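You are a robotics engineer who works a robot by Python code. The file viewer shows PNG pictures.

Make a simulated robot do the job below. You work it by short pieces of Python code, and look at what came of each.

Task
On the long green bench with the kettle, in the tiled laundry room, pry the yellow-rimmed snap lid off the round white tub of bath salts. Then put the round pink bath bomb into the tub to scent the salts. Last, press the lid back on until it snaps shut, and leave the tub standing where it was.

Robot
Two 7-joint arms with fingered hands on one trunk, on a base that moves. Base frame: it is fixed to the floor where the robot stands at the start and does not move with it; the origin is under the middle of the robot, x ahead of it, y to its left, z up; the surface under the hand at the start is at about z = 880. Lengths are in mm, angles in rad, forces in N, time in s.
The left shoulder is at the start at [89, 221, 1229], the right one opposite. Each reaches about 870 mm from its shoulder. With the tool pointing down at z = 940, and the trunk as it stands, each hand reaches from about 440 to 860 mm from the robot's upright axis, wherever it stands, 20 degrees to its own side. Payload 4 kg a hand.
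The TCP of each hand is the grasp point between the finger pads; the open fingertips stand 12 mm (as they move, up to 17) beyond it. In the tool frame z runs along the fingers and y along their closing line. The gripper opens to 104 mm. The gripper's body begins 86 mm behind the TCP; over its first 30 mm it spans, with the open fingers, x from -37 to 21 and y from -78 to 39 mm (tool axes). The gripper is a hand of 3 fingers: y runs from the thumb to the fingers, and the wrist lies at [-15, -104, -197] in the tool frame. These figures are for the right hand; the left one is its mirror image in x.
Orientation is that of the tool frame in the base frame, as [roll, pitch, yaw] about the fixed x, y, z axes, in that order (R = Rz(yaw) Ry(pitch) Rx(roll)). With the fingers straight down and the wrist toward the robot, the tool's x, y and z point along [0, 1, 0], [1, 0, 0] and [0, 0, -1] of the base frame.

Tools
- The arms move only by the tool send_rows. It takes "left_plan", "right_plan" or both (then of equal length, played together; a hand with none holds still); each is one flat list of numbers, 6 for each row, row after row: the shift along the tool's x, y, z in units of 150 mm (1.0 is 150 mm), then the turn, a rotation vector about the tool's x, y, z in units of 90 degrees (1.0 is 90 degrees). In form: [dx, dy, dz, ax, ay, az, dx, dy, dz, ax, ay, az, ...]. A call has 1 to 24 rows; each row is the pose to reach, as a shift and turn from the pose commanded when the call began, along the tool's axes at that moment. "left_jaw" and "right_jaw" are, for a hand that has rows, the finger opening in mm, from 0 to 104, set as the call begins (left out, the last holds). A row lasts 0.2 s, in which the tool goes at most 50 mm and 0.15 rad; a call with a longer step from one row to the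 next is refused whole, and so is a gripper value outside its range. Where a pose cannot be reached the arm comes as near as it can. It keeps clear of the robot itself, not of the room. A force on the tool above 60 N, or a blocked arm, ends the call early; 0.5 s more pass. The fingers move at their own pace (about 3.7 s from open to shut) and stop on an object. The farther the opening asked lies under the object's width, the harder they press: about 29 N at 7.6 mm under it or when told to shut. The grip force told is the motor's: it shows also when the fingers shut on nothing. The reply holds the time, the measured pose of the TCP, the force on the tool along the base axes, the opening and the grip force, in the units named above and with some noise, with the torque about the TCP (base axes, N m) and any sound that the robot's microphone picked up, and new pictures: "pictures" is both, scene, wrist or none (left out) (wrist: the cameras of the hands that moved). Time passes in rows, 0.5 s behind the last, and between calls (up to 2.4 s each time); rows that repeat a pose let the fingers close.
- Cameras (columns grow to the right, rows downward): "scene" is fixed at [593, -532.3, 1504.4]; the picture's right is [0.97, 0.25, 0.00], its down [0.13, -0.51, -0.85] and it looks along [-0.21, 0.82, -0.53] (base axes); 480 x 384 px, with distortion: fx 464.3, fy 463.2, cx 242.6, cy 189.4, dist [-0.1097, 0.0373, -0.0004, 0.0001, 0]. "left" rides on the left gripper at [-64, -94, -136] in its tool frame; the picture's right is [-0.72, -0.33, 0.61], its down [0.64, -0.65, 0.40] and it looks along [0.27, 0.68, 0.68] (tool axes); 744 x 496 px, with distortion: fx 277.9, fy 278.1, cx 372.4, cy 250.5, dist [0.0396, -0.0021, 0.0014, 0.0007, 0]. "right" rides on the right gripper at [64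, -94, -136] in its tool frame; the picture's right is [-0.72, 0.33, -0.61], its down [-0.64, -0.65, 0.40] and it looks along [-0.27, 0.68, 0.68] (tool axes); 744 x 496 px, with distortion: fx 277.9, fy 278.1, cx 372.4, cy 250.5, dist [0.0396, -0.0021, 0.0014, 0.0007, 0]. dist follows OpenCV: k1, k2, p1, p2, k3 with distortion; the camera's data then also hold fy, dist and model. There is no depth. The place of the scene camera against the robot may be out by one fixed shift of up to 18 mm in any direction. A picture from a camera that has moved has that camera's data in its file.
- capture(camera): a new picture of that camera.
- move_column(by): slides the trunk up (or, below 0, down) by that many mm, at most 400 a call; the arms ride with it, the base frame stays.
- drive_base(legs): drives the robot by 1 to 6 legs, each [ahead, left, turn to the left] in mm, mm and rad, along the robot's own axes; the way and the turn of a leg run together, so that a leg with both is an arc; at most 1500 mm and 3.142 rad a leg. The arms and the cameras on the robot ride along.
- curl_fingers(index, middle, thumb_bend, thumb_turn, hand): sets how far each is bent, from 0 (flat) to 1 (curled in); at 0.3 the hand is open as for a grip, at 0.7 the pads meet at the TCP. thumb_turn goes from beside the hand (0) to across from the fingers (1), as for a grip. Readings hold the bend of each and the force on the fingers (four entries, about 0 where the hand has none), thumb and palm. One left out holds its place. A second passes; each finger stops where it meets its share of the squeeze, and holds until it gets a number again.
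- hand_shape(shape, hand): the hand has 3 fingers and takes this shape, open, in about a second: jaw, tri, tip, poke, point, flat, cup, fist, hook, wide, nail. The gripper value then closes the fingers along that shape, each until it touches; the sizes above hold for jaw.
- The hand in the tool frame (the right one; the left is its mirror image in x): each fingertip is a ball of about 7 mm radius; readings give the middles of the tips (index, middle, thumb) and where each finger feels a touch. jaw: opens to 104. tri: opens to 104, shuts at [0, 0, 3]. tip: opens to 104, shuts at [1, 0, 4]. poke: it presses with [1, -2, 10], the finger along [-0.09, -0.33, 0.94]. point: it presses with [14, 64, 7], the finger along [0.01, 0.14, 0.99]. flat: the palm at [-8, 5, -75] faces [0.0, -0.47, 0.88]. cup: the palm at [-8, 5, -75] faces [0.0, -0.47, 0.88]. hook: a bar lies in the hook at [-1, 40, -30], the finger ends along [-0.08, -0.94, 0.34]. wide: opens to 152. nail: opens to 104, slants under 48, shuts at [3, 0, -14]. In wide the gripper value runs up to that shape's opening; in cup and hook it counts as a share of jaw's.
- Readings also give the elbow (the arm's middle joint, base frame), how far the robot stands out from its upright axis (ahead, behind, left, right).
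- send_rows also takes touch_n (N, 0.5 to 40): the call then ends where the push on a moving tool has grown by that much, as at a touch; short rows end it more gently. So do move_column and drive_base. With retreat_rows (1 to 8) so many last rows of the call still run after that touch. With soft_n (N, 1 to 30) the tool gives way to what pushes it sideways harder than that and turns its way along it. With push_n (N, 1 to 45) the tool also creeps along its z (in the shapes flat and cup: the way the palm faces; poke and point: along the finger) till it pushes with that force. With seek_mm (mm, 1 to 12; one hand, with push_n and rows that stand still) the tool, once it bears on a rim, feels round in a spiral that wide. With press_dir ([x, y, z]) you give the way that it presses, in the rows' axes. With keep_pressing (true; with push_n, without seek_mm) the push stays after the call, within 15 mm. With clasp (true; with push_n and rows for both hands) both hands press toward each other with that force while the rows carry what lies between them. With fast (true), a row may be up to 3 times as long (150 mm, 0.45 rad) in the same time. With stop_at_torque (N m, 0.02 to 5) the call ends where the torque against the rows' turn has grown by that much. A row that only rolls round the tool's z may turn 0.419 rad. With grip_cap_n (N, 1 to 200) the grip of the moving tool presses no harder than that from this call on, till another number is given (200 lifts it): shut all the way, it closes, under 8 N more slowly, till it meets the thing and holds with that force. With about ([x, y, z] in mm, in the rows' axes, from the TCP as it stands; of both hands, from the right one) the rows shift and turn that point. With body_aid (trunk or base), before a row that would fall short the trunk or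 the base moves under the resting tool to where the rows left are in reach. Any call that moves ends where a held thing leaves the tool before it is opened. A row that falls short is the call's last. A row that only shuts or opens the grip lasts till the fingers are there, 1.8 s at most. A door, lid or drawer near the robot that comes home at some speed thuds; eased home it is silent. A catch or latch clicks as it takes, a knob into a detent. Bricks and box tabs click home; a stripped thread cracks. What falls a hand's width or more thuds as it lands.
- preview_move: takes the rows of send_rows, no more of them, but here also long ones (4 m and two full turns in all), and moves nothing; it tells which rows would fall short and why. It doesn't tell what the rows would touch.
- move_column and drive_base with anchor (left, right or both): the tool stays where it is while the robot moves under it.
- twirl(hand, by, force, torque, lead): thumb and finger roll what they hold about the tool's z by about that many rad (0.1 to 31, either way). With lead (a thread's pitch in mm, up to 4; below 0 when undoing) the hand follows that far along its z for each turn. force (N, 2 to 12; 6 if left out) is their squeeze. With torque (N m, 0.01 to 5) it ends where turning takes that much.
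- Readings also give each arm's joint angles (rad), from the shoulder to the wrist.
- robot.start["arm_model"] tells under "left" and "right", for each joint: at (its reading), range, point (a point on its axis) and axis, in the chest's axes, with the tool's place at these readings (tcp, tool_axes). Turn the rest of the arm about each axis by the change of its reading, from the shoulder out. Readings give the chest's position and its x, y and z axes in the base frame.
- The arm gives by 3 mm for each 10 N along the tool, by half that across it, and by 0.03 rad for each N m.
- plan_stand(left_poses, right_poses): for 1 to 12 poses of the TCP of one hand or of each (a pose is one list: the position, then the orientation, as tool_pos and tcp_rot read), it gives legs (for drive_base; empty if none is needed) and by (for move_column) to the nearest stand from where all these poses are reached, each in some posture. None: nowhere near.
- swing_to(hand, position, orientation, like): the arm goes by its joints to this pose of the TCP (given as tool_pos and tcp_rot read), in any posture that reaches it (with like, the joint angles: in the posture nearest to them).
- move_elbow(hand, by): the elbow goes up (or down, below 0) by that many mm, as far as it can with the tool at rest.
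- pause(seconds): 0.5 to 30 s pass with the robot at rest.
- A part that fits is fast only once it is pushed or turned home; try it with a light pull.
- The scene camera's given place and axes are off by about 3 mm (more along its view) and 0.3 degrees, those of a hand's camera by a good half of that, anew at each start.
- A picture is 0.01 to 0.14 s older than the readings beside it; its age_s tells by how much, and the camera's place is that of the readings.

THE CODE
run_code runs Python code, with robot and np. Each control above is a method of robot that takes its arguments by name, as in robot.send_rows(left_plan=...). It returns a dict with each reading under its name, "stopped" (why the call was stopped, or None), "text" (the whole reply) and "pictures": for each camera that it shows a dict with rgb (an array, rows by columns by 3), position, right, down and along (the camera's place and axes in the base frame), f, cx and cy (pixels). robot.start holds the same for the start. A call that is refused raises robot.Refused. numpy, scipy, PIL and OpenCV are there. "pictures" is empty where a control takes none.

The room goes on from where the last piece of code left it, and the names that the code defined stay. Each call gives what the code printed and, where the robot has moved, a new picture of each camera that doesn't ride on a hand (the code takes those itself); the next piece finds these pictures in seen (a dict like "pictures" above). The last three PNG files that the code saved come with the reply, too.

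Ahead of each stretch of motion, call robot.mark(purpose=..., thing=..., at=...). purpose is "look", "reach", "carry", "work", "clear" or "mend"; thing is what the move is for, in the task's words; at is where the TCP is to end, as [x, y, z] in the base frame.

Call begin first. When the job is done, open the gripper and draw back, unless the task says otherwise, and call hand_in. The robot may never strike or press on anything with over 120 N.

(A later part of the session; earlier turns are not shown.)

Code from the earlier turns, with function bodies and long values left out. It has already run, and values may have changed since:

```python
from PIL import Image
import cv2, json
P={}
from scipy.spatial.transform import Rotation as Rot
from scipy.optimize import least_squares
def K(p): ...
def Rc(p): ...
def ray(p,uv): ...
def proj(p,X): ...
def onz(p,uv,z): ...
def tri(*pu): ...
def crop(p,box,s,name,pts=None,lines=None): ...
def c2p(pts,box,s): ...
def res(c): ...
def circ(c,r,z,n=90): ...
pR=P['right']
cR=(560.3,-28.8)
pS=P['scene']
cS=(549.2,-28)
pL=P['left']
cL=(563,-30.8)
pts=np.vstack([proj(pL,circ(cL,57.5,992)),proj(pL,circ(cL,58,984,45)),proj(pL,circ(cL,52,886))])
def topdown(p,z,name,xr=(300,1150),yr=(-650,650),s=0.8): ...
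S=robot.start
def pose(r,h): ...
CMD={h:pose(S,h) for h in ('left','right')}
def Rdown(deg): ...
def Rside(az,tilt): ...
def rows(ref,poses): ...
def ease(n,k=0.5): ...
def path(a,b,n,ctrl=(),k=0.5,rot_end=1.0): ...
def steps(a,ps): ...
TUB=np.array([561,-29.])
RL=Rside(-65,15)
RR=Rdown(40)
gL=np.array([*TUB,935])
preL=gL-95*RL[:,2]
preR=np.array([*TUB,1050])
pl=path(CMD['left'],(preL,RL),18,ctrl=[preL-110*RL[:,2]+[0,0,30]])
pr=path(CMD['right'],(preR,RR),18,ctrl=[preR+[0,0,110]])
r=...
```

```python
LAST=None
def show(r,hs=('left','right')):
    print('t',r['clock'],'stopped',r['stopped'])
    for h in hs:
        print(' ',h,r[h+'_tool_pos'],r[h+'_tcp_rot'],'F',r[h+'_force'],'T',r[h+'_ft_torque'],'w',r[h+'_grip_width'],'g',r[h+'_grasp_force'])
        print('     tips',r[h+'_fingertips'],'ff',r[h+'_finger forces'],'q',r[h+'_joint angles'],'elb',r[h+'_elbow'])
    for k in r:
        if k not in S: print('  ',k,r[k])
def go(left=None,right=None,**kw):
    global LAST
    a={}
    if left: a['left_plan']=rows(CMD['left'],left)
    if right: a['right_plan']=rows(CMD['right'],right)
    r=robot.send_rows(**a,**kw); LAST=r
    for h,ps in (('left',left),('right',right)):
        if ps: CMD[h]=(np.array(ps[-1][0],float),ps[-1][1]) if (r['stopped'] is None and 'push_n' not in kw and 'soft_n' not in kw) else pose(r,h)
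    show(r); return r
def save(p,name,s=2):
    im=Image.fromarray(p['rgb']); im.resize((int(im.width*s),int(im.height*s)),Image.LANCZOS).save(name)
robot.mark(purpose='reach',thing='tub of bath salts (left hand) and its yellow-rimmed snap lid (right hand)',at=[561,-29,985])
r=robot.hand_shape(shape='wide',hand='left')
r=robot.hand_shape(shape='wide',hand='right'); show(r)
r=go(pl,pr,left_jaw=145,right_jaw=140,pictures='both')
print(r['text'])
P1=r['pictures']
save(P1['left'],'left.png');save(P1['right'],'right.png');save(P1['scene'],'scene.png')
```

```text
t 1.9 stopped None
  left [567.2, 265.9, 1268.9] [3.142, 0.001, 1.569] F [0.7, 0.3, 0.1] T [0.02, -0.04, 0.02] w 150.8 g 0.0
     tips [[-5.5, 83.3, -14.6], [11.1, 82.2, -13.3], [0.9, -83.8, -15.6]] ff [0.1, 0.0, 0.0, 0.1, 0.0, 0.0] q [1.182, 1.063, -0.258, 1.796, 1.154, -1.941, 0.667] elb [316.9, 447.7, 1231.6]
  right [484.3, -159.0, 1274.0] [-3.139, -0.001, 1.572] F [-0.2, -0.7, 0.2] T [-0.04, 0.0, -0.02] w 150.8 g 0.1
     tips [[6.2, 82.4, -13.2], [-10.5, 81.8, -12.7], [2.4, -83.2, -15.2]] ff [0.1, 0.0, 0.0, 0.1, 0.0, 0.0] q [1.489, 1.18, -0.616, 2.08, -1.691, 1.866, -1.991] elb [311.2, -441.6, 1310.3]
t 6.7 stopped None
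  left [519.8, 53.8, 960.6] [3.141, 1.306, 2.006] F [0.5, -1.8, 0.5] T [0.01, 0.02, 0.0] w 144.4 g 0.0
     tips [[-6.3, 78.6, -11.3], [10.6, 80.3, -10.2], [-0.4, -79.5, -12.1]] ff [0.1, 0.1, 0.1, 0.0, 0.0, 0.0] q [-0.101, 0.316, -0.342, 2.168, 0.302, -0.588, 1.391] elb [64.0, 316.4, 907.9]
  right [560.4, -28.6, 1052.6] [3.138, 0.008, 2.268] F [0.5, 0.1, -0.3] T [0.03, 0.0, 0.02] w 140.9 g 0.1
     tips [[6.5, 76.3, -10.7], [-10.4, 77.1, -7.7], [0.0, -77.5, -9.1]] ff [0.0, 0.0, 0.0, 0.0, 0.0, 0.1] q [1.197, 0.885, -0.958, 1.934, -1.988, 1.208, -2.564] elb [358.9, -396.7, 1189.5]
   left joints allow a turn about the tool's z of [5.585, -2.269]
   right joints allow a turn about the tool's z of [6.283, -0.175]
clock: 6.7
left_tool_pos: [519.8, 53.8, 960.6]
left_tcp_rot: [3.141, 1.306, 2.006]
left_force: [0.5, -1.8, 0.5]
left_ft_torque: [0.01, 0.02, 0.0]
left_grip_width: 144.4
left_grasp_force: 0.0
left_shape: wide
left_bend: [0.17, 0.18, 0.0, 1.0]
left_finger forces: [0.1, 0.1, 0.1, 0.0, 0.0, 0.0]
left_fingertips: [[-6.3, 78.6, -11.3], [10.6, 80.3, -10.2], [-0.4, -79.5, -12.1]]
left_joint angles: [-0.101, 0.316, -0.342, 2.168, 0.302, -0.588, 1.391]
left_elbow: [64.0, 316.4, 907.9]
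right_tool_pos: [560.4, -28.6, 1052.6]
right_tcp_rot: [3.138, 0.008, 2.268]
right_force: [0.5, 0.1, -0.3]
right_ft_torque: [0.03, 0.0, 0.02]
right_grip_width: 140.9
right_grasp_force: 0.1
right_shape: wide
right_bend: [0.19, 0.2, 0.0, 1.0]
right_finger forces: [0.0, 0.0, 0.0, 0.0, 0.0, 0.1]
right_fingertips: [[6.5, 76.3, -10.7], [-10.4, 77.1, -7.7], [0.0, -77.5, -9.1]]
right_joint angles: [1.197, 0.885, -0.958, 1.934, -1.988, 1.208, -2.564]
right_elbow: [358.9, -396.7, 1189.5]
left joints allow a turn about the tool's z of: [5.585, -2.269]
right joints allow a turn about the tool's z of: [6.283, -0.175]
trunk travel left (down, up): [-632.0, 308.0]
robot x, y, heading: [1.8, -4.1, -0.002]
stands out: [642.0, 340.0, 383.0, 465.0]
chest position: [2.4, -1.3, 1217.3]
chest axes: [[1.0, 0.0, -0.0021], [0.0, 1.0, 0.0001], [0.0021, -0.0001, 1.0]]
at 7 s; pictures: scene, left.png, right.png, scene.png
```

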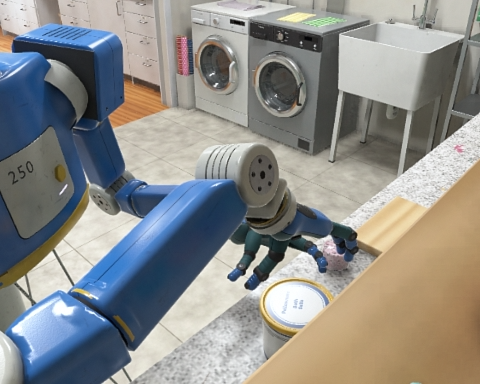

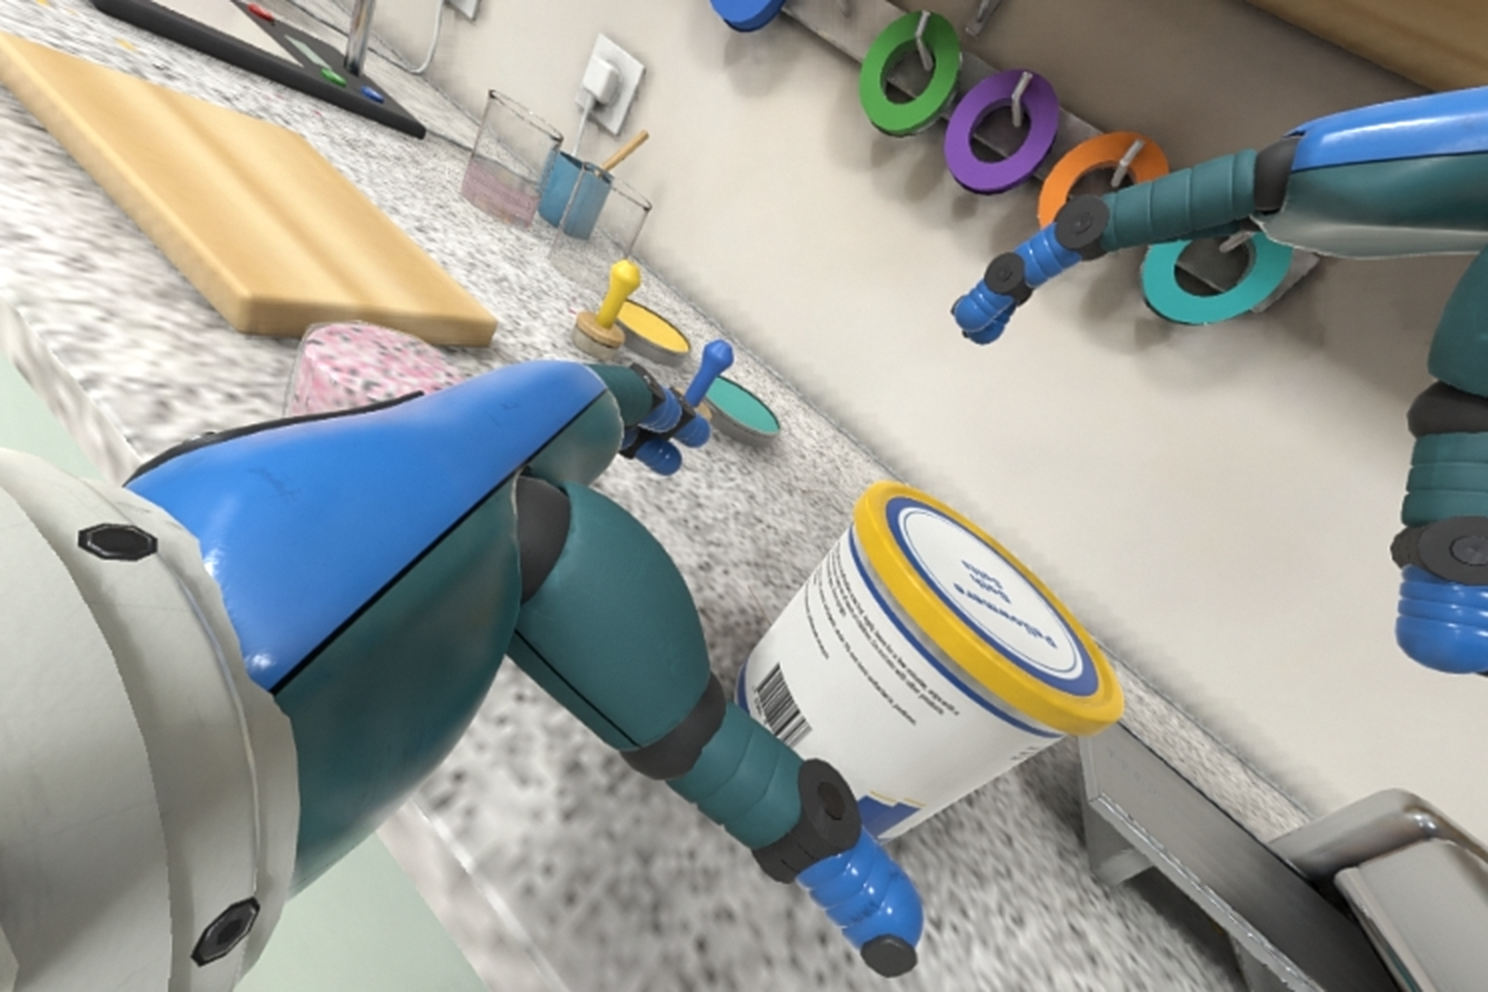

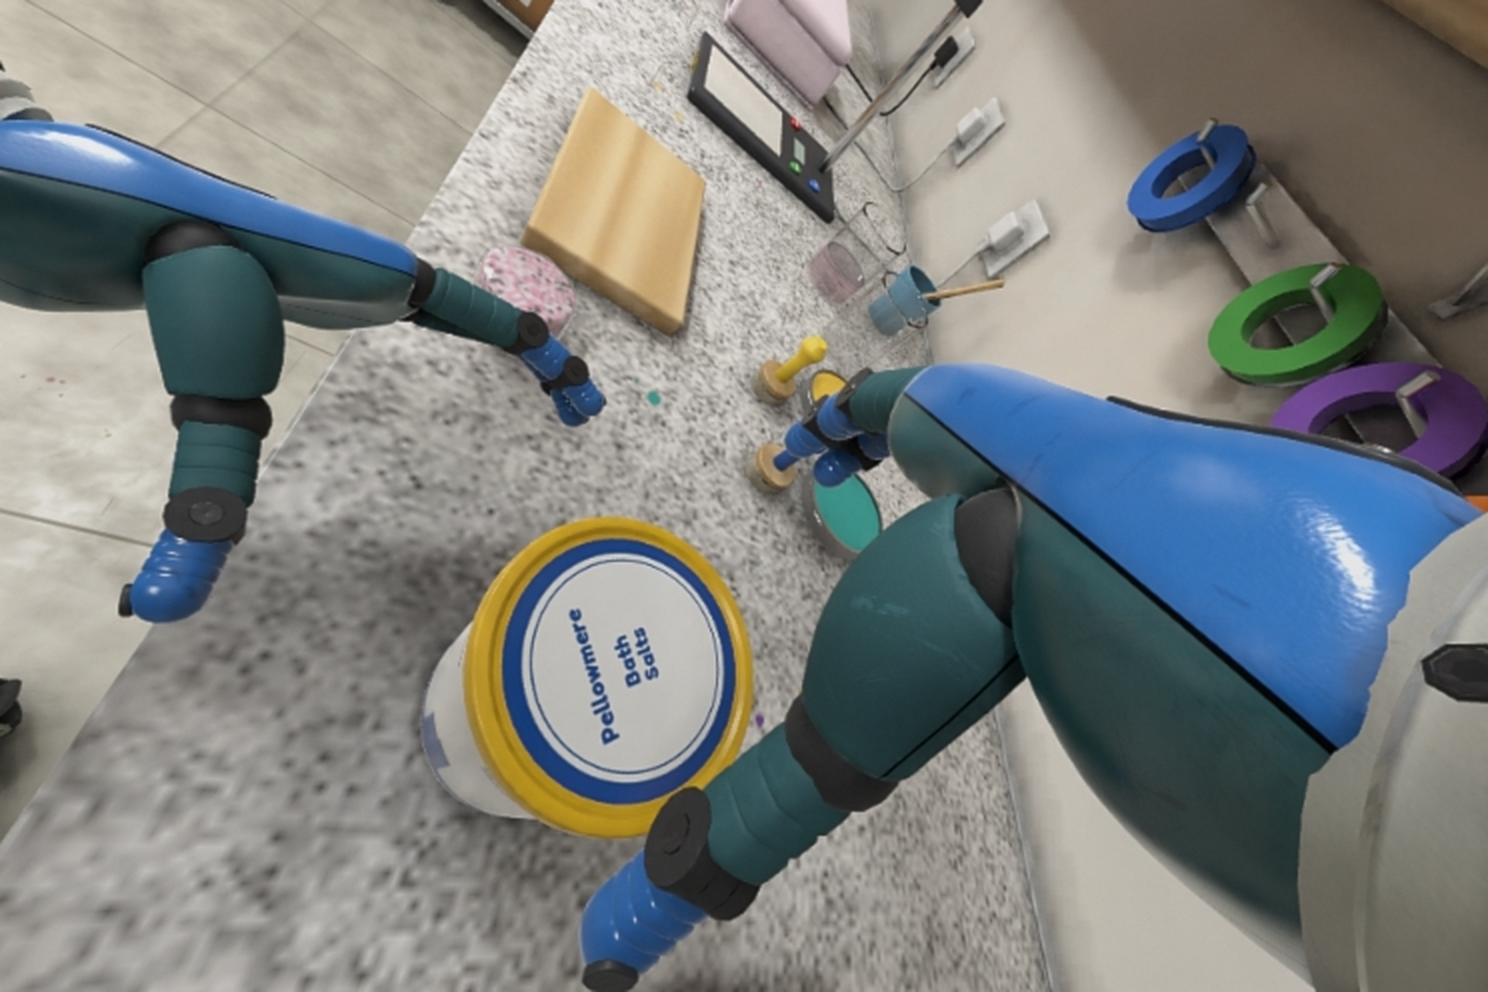

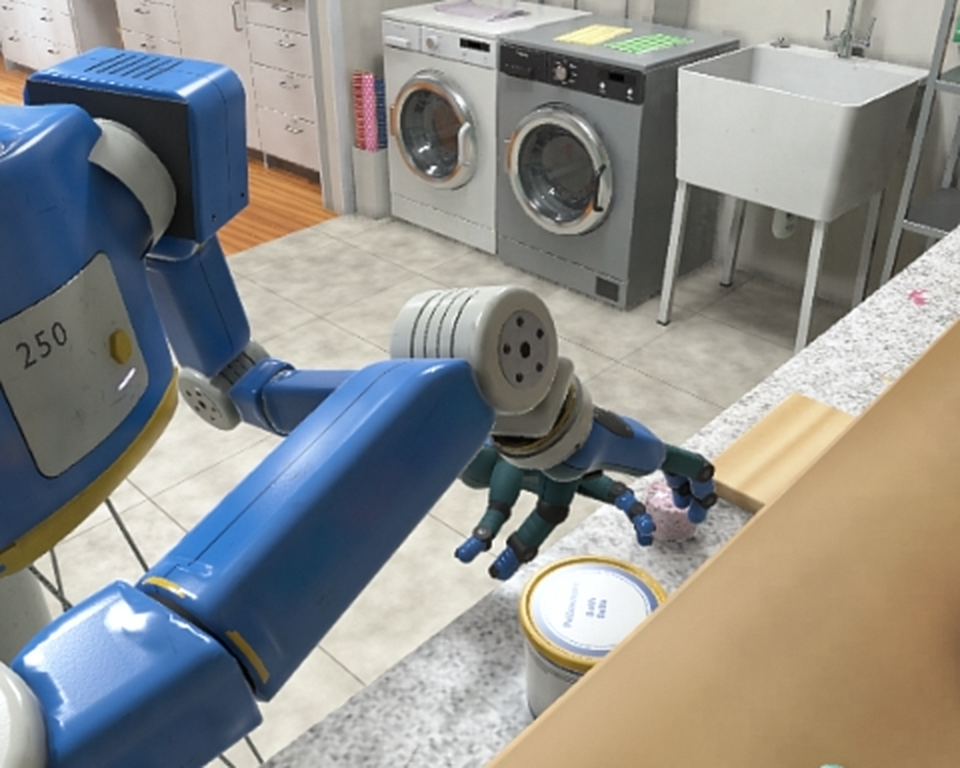

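```python
qL=robot.capture(camera='left'); rr=robot.capture(camera='right'); show(rr)
qL=qL['pictures']['left'];qR=rr['pictures']['right']
from scipy.ndimage import map_coordinates
def samp(p,uv):
    im=p['rgb'].astype(float); return np.stack([map_coordinates(im[...,k],[uv[:,1],uv[:,0]],order=1,mode='nearest') for k in range(3)],1)
def blue_edge(p,c,z,Rm=np.eye(3),r0=43,r1=55,n=72):
    out=[]
    for a in np.linspace(0,2*np.pi,n,endpoint=False):
        rs=np.linspace(r0,r1,60); X=np.array([c[0],c[1],z])+(np.c_[rs*np.cos(a),rs*np.sin(a),0*rs])@Rm.T
        uv=proj(p,X)
        if uv.min()<1 or uv[:,0].max()>p['rgb'].shape[1]-2 or uv[:,1].max()>p['rgb'].shape[0]-2: continue
        v=samp(p,uv); g=v[:,0]-v[:,2]
        i0=g.argmin(); 
        if i0>57: continue
        i1=i0+g[i0:].argmax()
        if g[i0]>-20 or g[i1]<70: continue
        th=(g[i0]+g[i1])/2; i=i0+np.argmax(g[i0:]>th); out.append((uv[i]+uv[i-1])/2)
    return np.array(out)
E=[(p,blue_edge(p,(561,-29),993)) for p in (qR,qL,pR,pL)]
print([len(e) for p,e in E])
for z in (986,989,992,995):
    out=[]
    for p,b in E:
        X=np.array([onz(p,u,z)[:2] for u in b])
        s=least_squares(lambda c:np.linalg.norm(X-c[:2],axis=1)-c[2],[550,-20,55],loss='soft_l1',f_scale=.5); out.append((np.round(s.x,1),round(s.fun.std(),2)))
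    print(z,*out)
crop(qL,(360,225,580,435),5,'a.png',E[1][1]);crop(qR,(195,245,395,435),5,'b.png',E[0][1])
```

```text
Traceback (most recent call last):
  File "code8", line 2, in <module>
    qL=robot.capture(camera='left'); rr=robot.capture(camera='right'); show(rr)
                                                                       ~~~~^^^^
  File "code7", line 4, in show
    print('t',r['clock'],'stopped',r['stopped'])
              ~^^^^^^^^^
KeyError: 'clock'
at 7 s; pictures: none, as the robot has not moved
```

```python
def cap(c): return robot.capture(camera=c)['pictures'][c]
qL=cap('left');qR=cap('right')
print(qL['position'],P1['left']['position'],qR['position'],P1['right']['position'])
from scipy.ndimage import map_coordinates
def samp(p,uv):
    im=p['rgb'].astype(float); return np.stack([map_coordinates(im[...,k],[uv[:,1],uv[:,0]],order=1,mode='nearest') for k in range(3)],1)
def blue_edge(p,c,z,Rm=np.eye(3),r0=43,r1=55,n=72):
    out=[]
    for a in np.linspace(0,2*np.pi,n,endpoint=False):
        rs=np.linspace(r0,r1,60); X=np.array([c[0],c[1],z])+(np.c_[rs*np.cos(a),rs*np.sin(a),0*rs])@Rm.T
        uv=proj(p,X)
        if uv.min()<1 or uv[:,0].max()>p['rgb'].shape[1]-2 or uv[:,1].max()>p['rgb'].shape[0]-2: continue
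        v=samp(p,uv); g=v[:,0]-v[:,2]
        i0=g.argmin(); 
        if i0>57: continue
        i1=i0+g[i0:].argmax()
        if g[i0]>-20 or g[i1]<70: continue
        th=(g[i0]+g[i1])/2; i=i0+np.argmax(g[i0:]>th); out.append((uv[i]+uv[i-1])/2)
    return np.array(out)
E=[(p,blue_edge(p,(561,-29),993)) for p in (qR,qL,pR,pL)]
print([len(e) for p,e in E])
for z in (986,989,992,995):
    out=[]
    for p,b in E:
        X=np.array([onz(p,u,z)[:2] for u in b])
        s=least_squares(lambda c:np.linalg.norm(X-c[:2],axis=1)-c[2],[550,-20,55],loss='soft_l1',f_scale=.5); out.append((np.round(s.x,1),round(float(s.fun.std()),2)))
    print(z,*out)
crop(qL,(360,225,580,435),5,'a.png',E[1][1]);crop(qR,(195,245,395,435),5,'b.png',E[0][1])
```

```text
[ 387.6  117.5 1060. ] [ 387.6  117.5 1060. ] [ 445.2  -40.5 1187.6] [ 445.2  -40.5 1187.6]
[71, 57, 72, 21]
986 (array([564.4, -30.3,  50.4]), 0.11) (array([580.4, -43.1,  53.7]), 0.41) (array([563. , -27.6,  49.4]), 0.08) (array([564.7, -34.3,  49.2]), 0.06)
989 (array([562.6, -30.5,  49.6]), 0.11) (array([572.6, -36.5,  51.5]), 0.39) (array([561.8, -28.1,  49. ]), 0.08) (array([564. , -32.6,  48.8]), 0.06)
992 (array([560.9, -30.6,  48.9]), 0.1) (array([564.8, -30. ,  49.3]), 0.38) (array([560.6, -28.6,  48.7]), 0.08) (array([563.4, -30.9,  48.5]), 0.06)
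995 (array([559.1, -30.8,  48.1]), 0.1) (array([557. , -23.5,  47.1]), 0.36) (array([559.4, -29. ,  48.3]), 0.08) (array([562.7, -29.2,  48.1]), 0.06)
at 7 s; pictures: a.png, b.png
```

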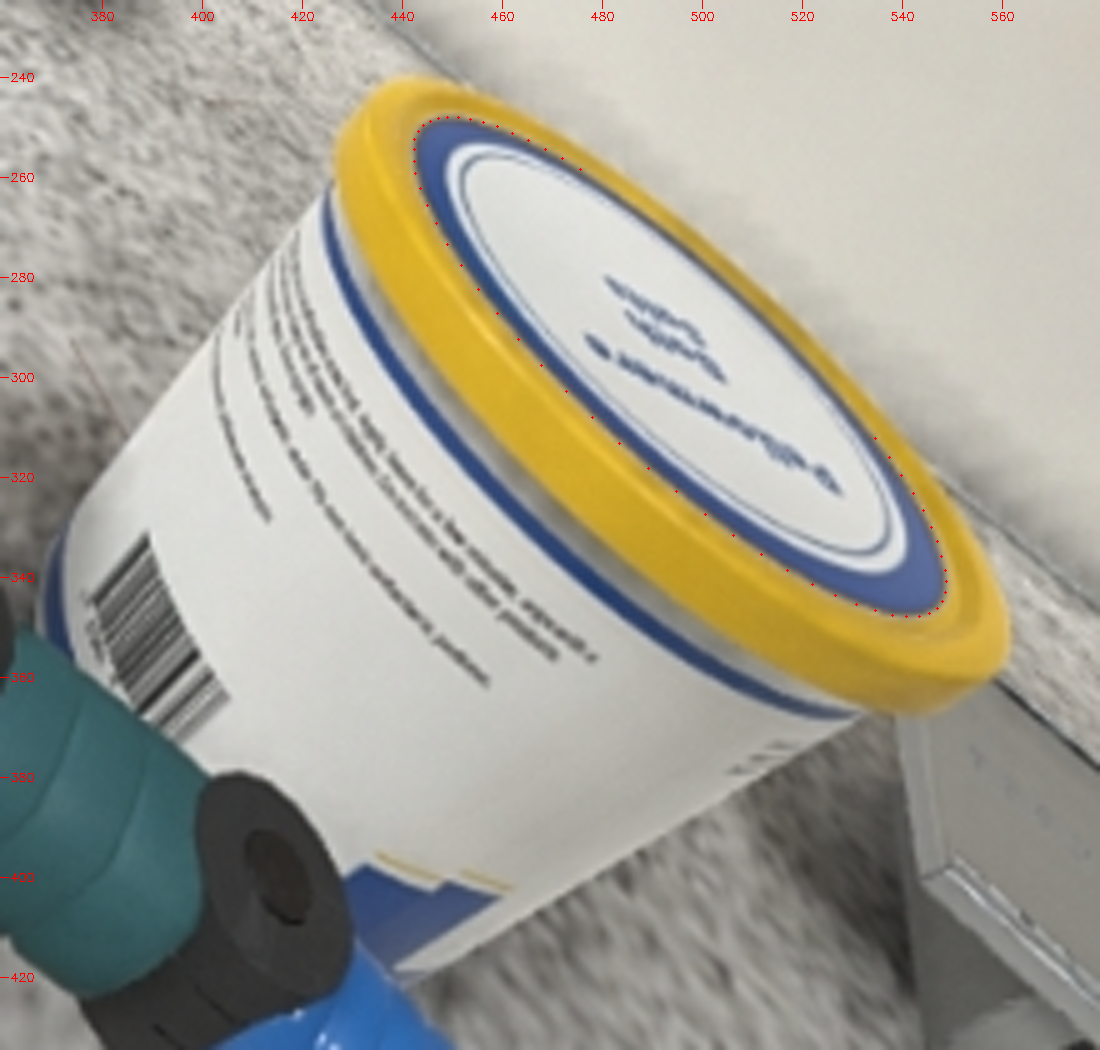

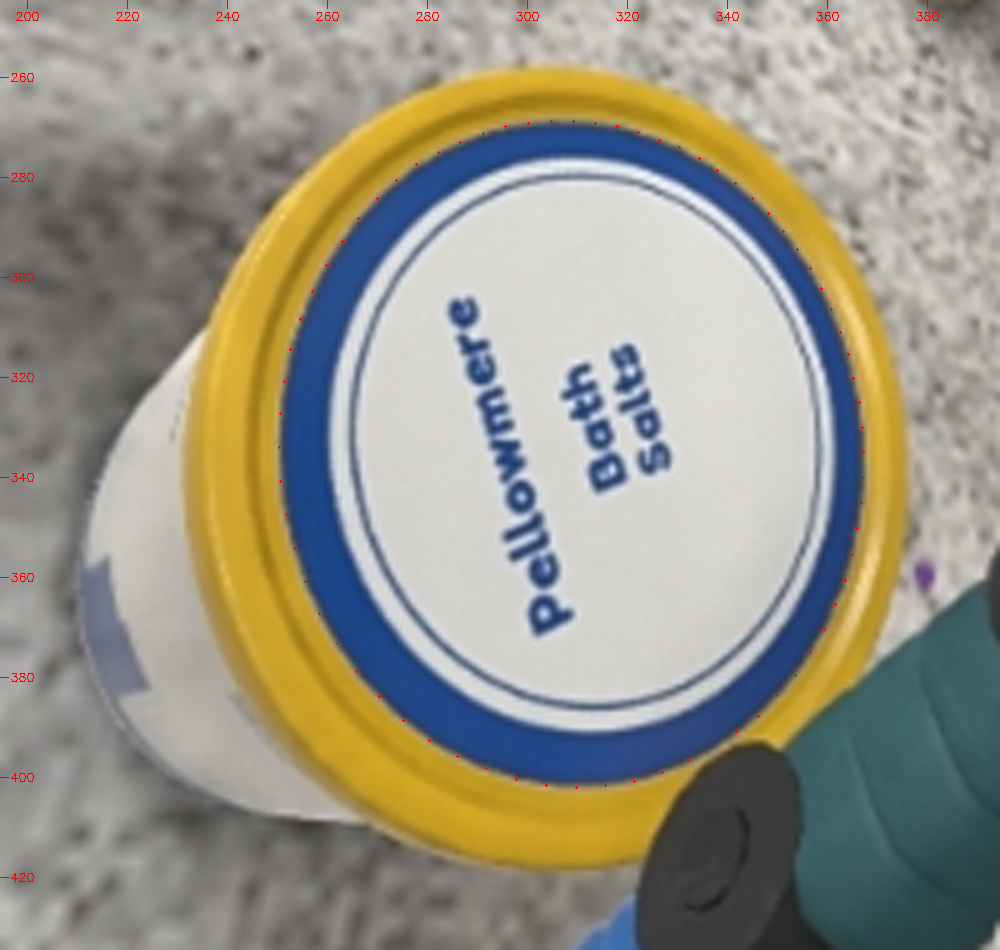

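```python
cq=np.array([562.7,-28.3]) # left view at z=992.8
def oncyl(p,uv,c,r):
    o,d=ray(p,uv); a=d[:2]@d[:2]; b=2*d[:2]@(o[:2]-c); cc=(o[:2]-c)@(o[:2]-c)-r*r; t=(-b-np.sqrt(b*b-4*a*cc))/(2*a); return o+t*d
def tang(p,uv,c):
    o,d=ray(p,uv); t=(c-o[:2])@d[:2]/(d[:2]@d[:2]); X=o+t*d; return round(float(np.linalg.norm(X[:2]-c)),1),round(float(X[2]),1)
bx=(360,225)
print('skirt low',[oncyl(qL,u,cq,57.5).round(1) for u in c2p([(400,312),(480,430),(580,540),(700,628),(800,685)],bx,5)])
print('skirt top',[oncyl(qL,u,cq,57.0).round(1) for u in c2p([(430,270),(500,372),(600,480),(720,582)],bx,5)])
print('tub L',[tang(qL,u,cq) for u in c2p([(322,192),(250,280),(160,392),(80,498)],bx,5)])
print('tub R',[tang(qL,u,cq) for u in c2p([(860,715),(750,782),(600,873),(450,962)],bx,5)])
print('lid L',[tang(qL,u,cq) for u in c2p([(338,130),(355,107),(370,88)],bx,5)])
print('lid R',[tang(qL,u,cq) for u in c2p([(935,712),(965,697),(995,678)],bx,5)])
pts=np.vstack([proj(qL,circ(cq,57,995)),proj(qL,circ(cq,57.5,985)),proj(qL,circ(cq,49,886))])
crop(qL,(360,225,580,435),5,'a.png',pts)
# right finger tips seen by left camera
p,R=pose(LAST,'right'); tips=np.array(LAST['right_fingertips'])@R.T+p
crop(qL,(460,60,744,350),4,'b.png',proj(qL,tips))
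p,R=pose(LAST,'left'); tips=np.array(LAST['left_fingertips'])@R.T+p
crop(qR,(40,100,320,330),4,'c.png',proj(qR,tips))
```

```text
skirt low [array([537.6,  23.4, 985.5]), array([522.7,  13. , 984.1]), array([512.5,  -0.3, 983.3]), array([506.6, -15.9, 984.2]), array([505.3, -30.7, 984.7])]
skirt top [array([539.1,  23.6, 992.3]), array([525.5,  14.9, 991.2]), array([514.7,   2.4, 990.6]), array([507.7, -13.4, 990.4])]
tub L [(53.2, 973.6), (52.6, 952.4), (51.5, 923.0), (49.6, 892.9)]
tub R [(53.2, 975.6), (52.4, 956.2), (51.1, 926.7), (49.2, 893.0)]
lid L [(57.9, 984.2), (58.3, 989.1), (58.4, 993.2)]
lid R [(57.4, 984.1), (57.9, 988.5), (57.9, 993.2)]
at 7 s; pictures: a.png, b.png, c.png
```

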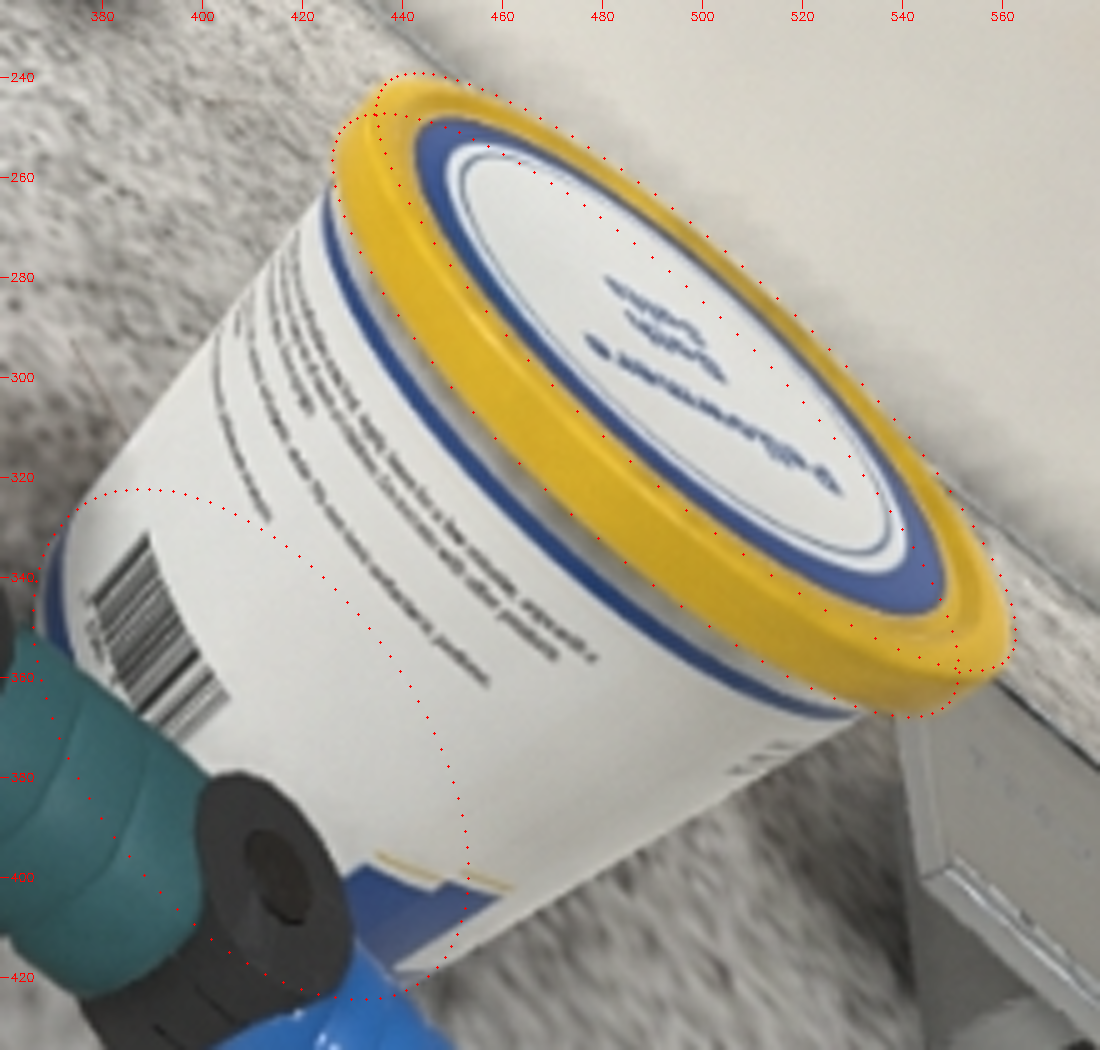

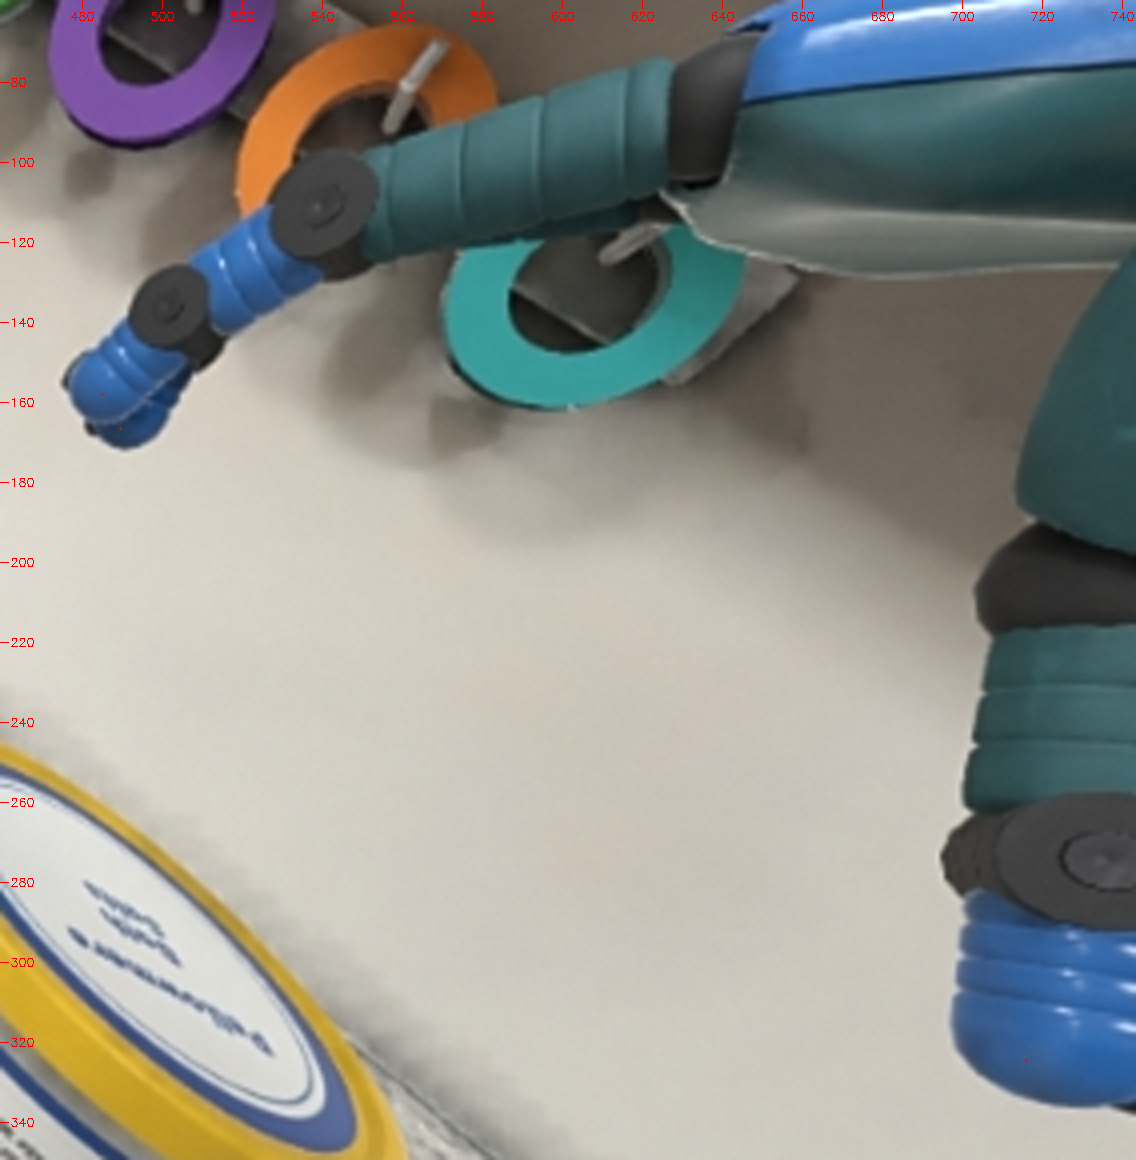

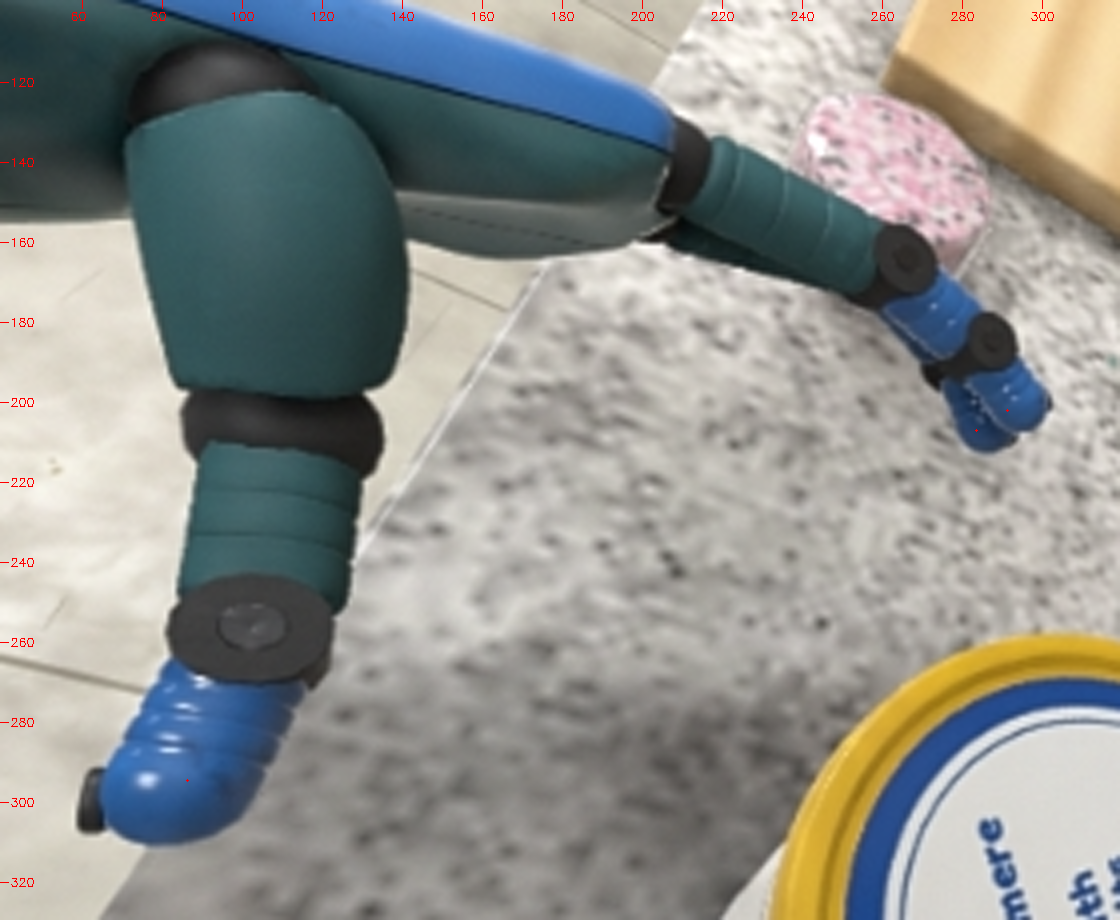

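```python
def onplane_tool(p,uv,ps,x0,shift=(0,0,0)):
    o,d=ray(p,uv); o=ps[1].T@(o+np.array(shift)-ps[0]); d=ps[1].T@d; return (o+d*(x0-o[0])/d[0]).round(1)
ps=pose(LAST,'right')
print('wide141 index',[onplane_tool(qL,u,ps,x) for u,x in zip(c2p([(710,110),(322,203),(168,305),(104,383)],(460,60),4),(16,16,14,6))])
ps=pose(LAST,'left')
print('wide144 index',[onplane_tool(qR,u,ps,-x) for u,x in zip(c2p([(690,160),(906,256),(991,338),(1022,405)],(40,100),4),(16,16,14,6))])
print('wide144 thumb',[onplane_tool(qR,u,ps,-x) for u,x in zip(c2p([(280,430),(251,626),(175,785)],(40,100),4),(8,11,0))])
ps=pose(S,'right')
print('jaw index',[onplane_tool(pS,np.array(u)/2,ps,x,(12,0,0)) for u,x in zip([(510,220),(565,310),(566,371),(556,390)],(-12,-19,-18,-11))])
print('jaw thumb',[onplane_tool(pS,np.array(u)/2,ps,x,(12,0,0)) for u,x in zip([(357,252),(335,313),(329,343)],(0,-8,0))])
crop(pS,(130,70,320,220),6,'a.png')
```

```text
wide141 index [array([ 16. ,  28.2, -79.2]), array([ 16. ,  62.6, -51.2]), array([ 14. ,  73.6, -28.2]), array([  6. ,  77.9, -12.5])]
wide144 index [array([-16. ,  31.9, -78.2]), array([-16. ,  66.6, -50.4]), array([-14. ,  78.6, -27.7]), array([ -6. ,  83.8, -10.8])]
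wide144 thumb [array([ -8. , -47.1, -52.7]), array([-11. , -65.1, -27.7]), array([  0. , -80.7, -12.2])]
jaw index [array([-12. ,  40.1, -80.8]), array([-19. ,  66.7, -44.7]), array([-18. ,  68.4, -13.4]), array([-11. ,  63.2,   2. ])]
jaw thumb [array([  0. , -35.8, -52.5]), array([ -8. , -46.1, -22.9]), array([  0. , -54.6,  -0.6])]
at 7 s; pictures: a.png
```

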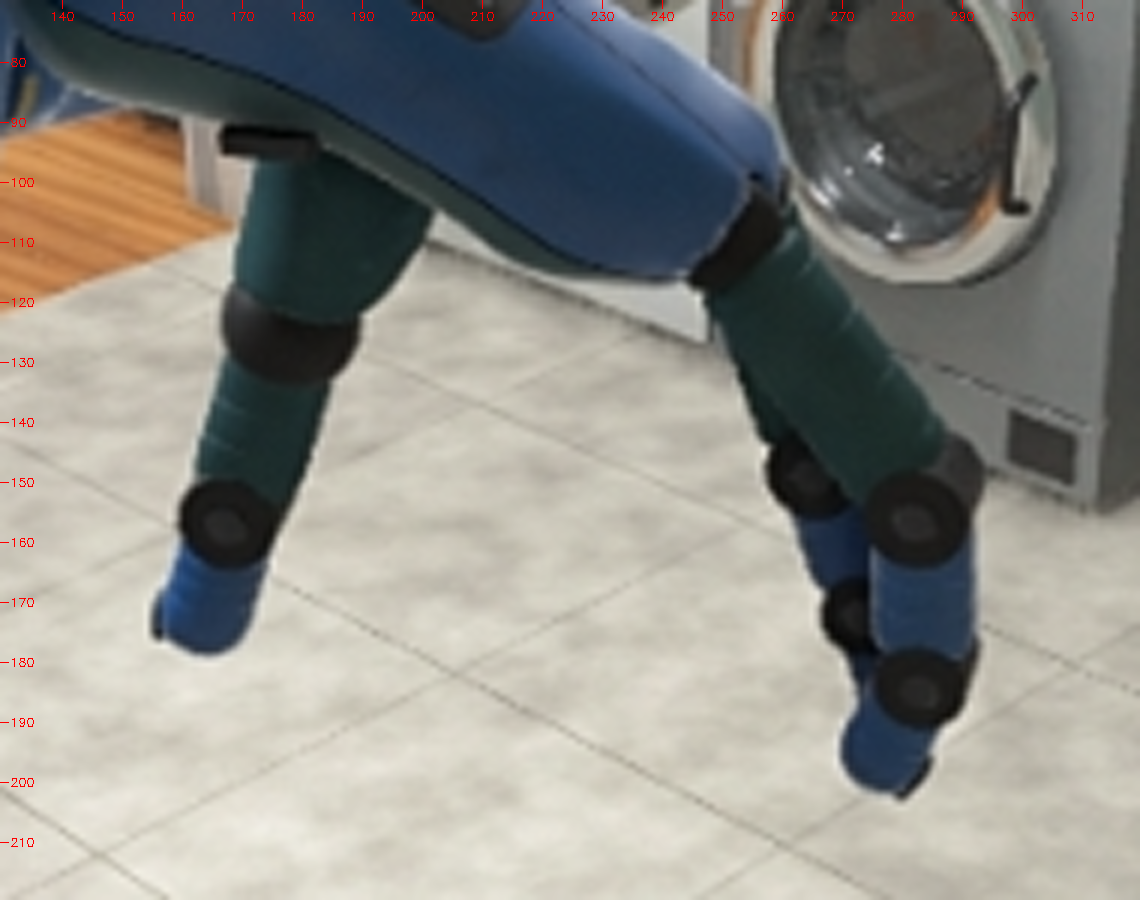

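```python
ps=pose(LAST,'left')
sil=c2p([(225,828),(262,785),(305,690),(330,660),(352,590),(362,480),(384,440),(378,395),(402,340),(410,270),(403,222),(470,252),(540,258),(640,242),(740,270),(850,298),(885,318),(925,375),(950,425)],(40,100),4)
print('wide',[tuple(onplane_tool(qR,u,ps,0)[1:]) for u in sil].__repr__().replace('np.float64',''))
ps=pose(S,'right')
tips=np.array(S['right_fingertips'])@ps[1].T+ps[0]
sh=np.array([12,0,0.])
print((proj(pS,tips-sh)-[130,70]+.5)*6)
sil=c2p([(235,650),(255,620),(270,565),(281,525),(305,490),(330,390),(360,335),(362,312),(400,280),(430,215)],(130,70),6)
print('jaw',[tuple(onplane_tool(pS,u,ps,0,sh)[1:]) for u in sil].__repr__().replace('np.float64',''))
```

```text
wide [((-79.7), (-3.8)), ((-73.6), (-7.1)), ((-62.8), (-17.1)), ((-58.1), (-19.8)), ((-50.3), (-28.3)), ((-40.2), (-43.6)), ((-34.2), (-48.5)), ((-31.0), (-55.5)), ((-23.1), (-62.9)), ((-15.7), (-73.5)), ((-12.1), (-81.3)), ((-5.6), (-74.5)), ((4.3), (-71.0)), ((22.8), (-70.0)), ((38.7), (-60.2)), ((59.3), (-48.3)), ((65.0), (-41.8)), ((66.9), (-26.7)), ((66.0), (-13.8))]
[[877.14  698.02 ]
 [866.029 760.727]
 [185.039 622.866]]
jaw [((-50.6), (6.3)), ((-46.4), (-0.1)), ((-42.9), (-11.1)), ((-40.4), (-18.9)), ((-35.7), (-25.9)), ((-30.2), (-44.2)), ((-24.6), (-54.3)), ((-24.1), (-58.2)), ((-17.6), (-64.2)), ((-12.3), (-75.3))]
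at 7 s; pictures: none, as the robot has not moved
```

```python
TUB=np.array([561.5,-29.3])
offL=CMD['left'][0]-pose(LAST,'left')[0]; print(offL)
gL=np.array([562.3,-29,936])-7*RL[:,1]+6*RL[:,2]
robot.mark(purpose='reach',thing='round white tub of bath salts',at=[float(v) for v in gL])
r=go(left=path(CMD['left'],(gL+0.5*offL,RL),7,k=0.9),pictures='wrist')
print(gL)
save(r['pictures']['left'],'left.png');q=cap('right');save(q,'right.png')
def lidfit(p,c,z):
    b=blue_edge(p,c,z); X=np.array([onz(p,u,z)[:2] for u in b])
    s=least_squares(lambda c:np.linalg.norm(X-c[:2],axis=1)-c[2],[c[0],c[1],48.7],loss='soft_l1',f_scale=.3); return s.x.round(1),len(b),round(float(s.fun.std()),2)
print(lidfit(q,TUB,992.8),lidfit(qR,TUB,992.8))
```

```text
[ 2.419  0.365 -1.012]
t 9.1 stopped None
  left [557.9, -36.0, 935.9] [3.141, 1.306, 2.006] F [-1.0, -0.2, -0.4] T [0.02, 0.02, 0.0] w 144.4 g 0.1
     tips [[-6.3, 78.6, -11.3], [10.6, 80.3, -10.2], [-0.4, -79.5, -12.1]] ff [0.0, 0.0, 0.0, 0.0, 0.0, 0.0] q [0.056, 0.162, -0.503, 1.932, -0.017, -0.541, 1.597] elb [115.5, 264.7, 900.6]
  right [560.2, -31.4, 1053.3] [3.138, 0.008, 2.268] F [0.1, 0.0, -0.3] T [-0.01, 0.01, 0.0] w 140.9 g 0.2
     tips [[6.5, 76.3, -10.7], [-10.4, 77.1, -7.7], [0.0, -77.5, -9.1]] ff [0.1, 0.1, 0.0, 0.1, 0.0, 0.1] q [1.197, 0.887, -0.958, 1.934, -1.986, 1.208, -2.566] elb [356.9, -393.9, 1194.1]
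   left joints allow a turn about the tool's z of [5.411, -0.873]
[558.405 -37.211 934.447]
(array([559.2, -30.7,  48.5]), 72, 0.09) (array([560.4, -30.7,  48.7]), 71, 0.11)
at 9 s; pictures: scene, left.png, right.png
```

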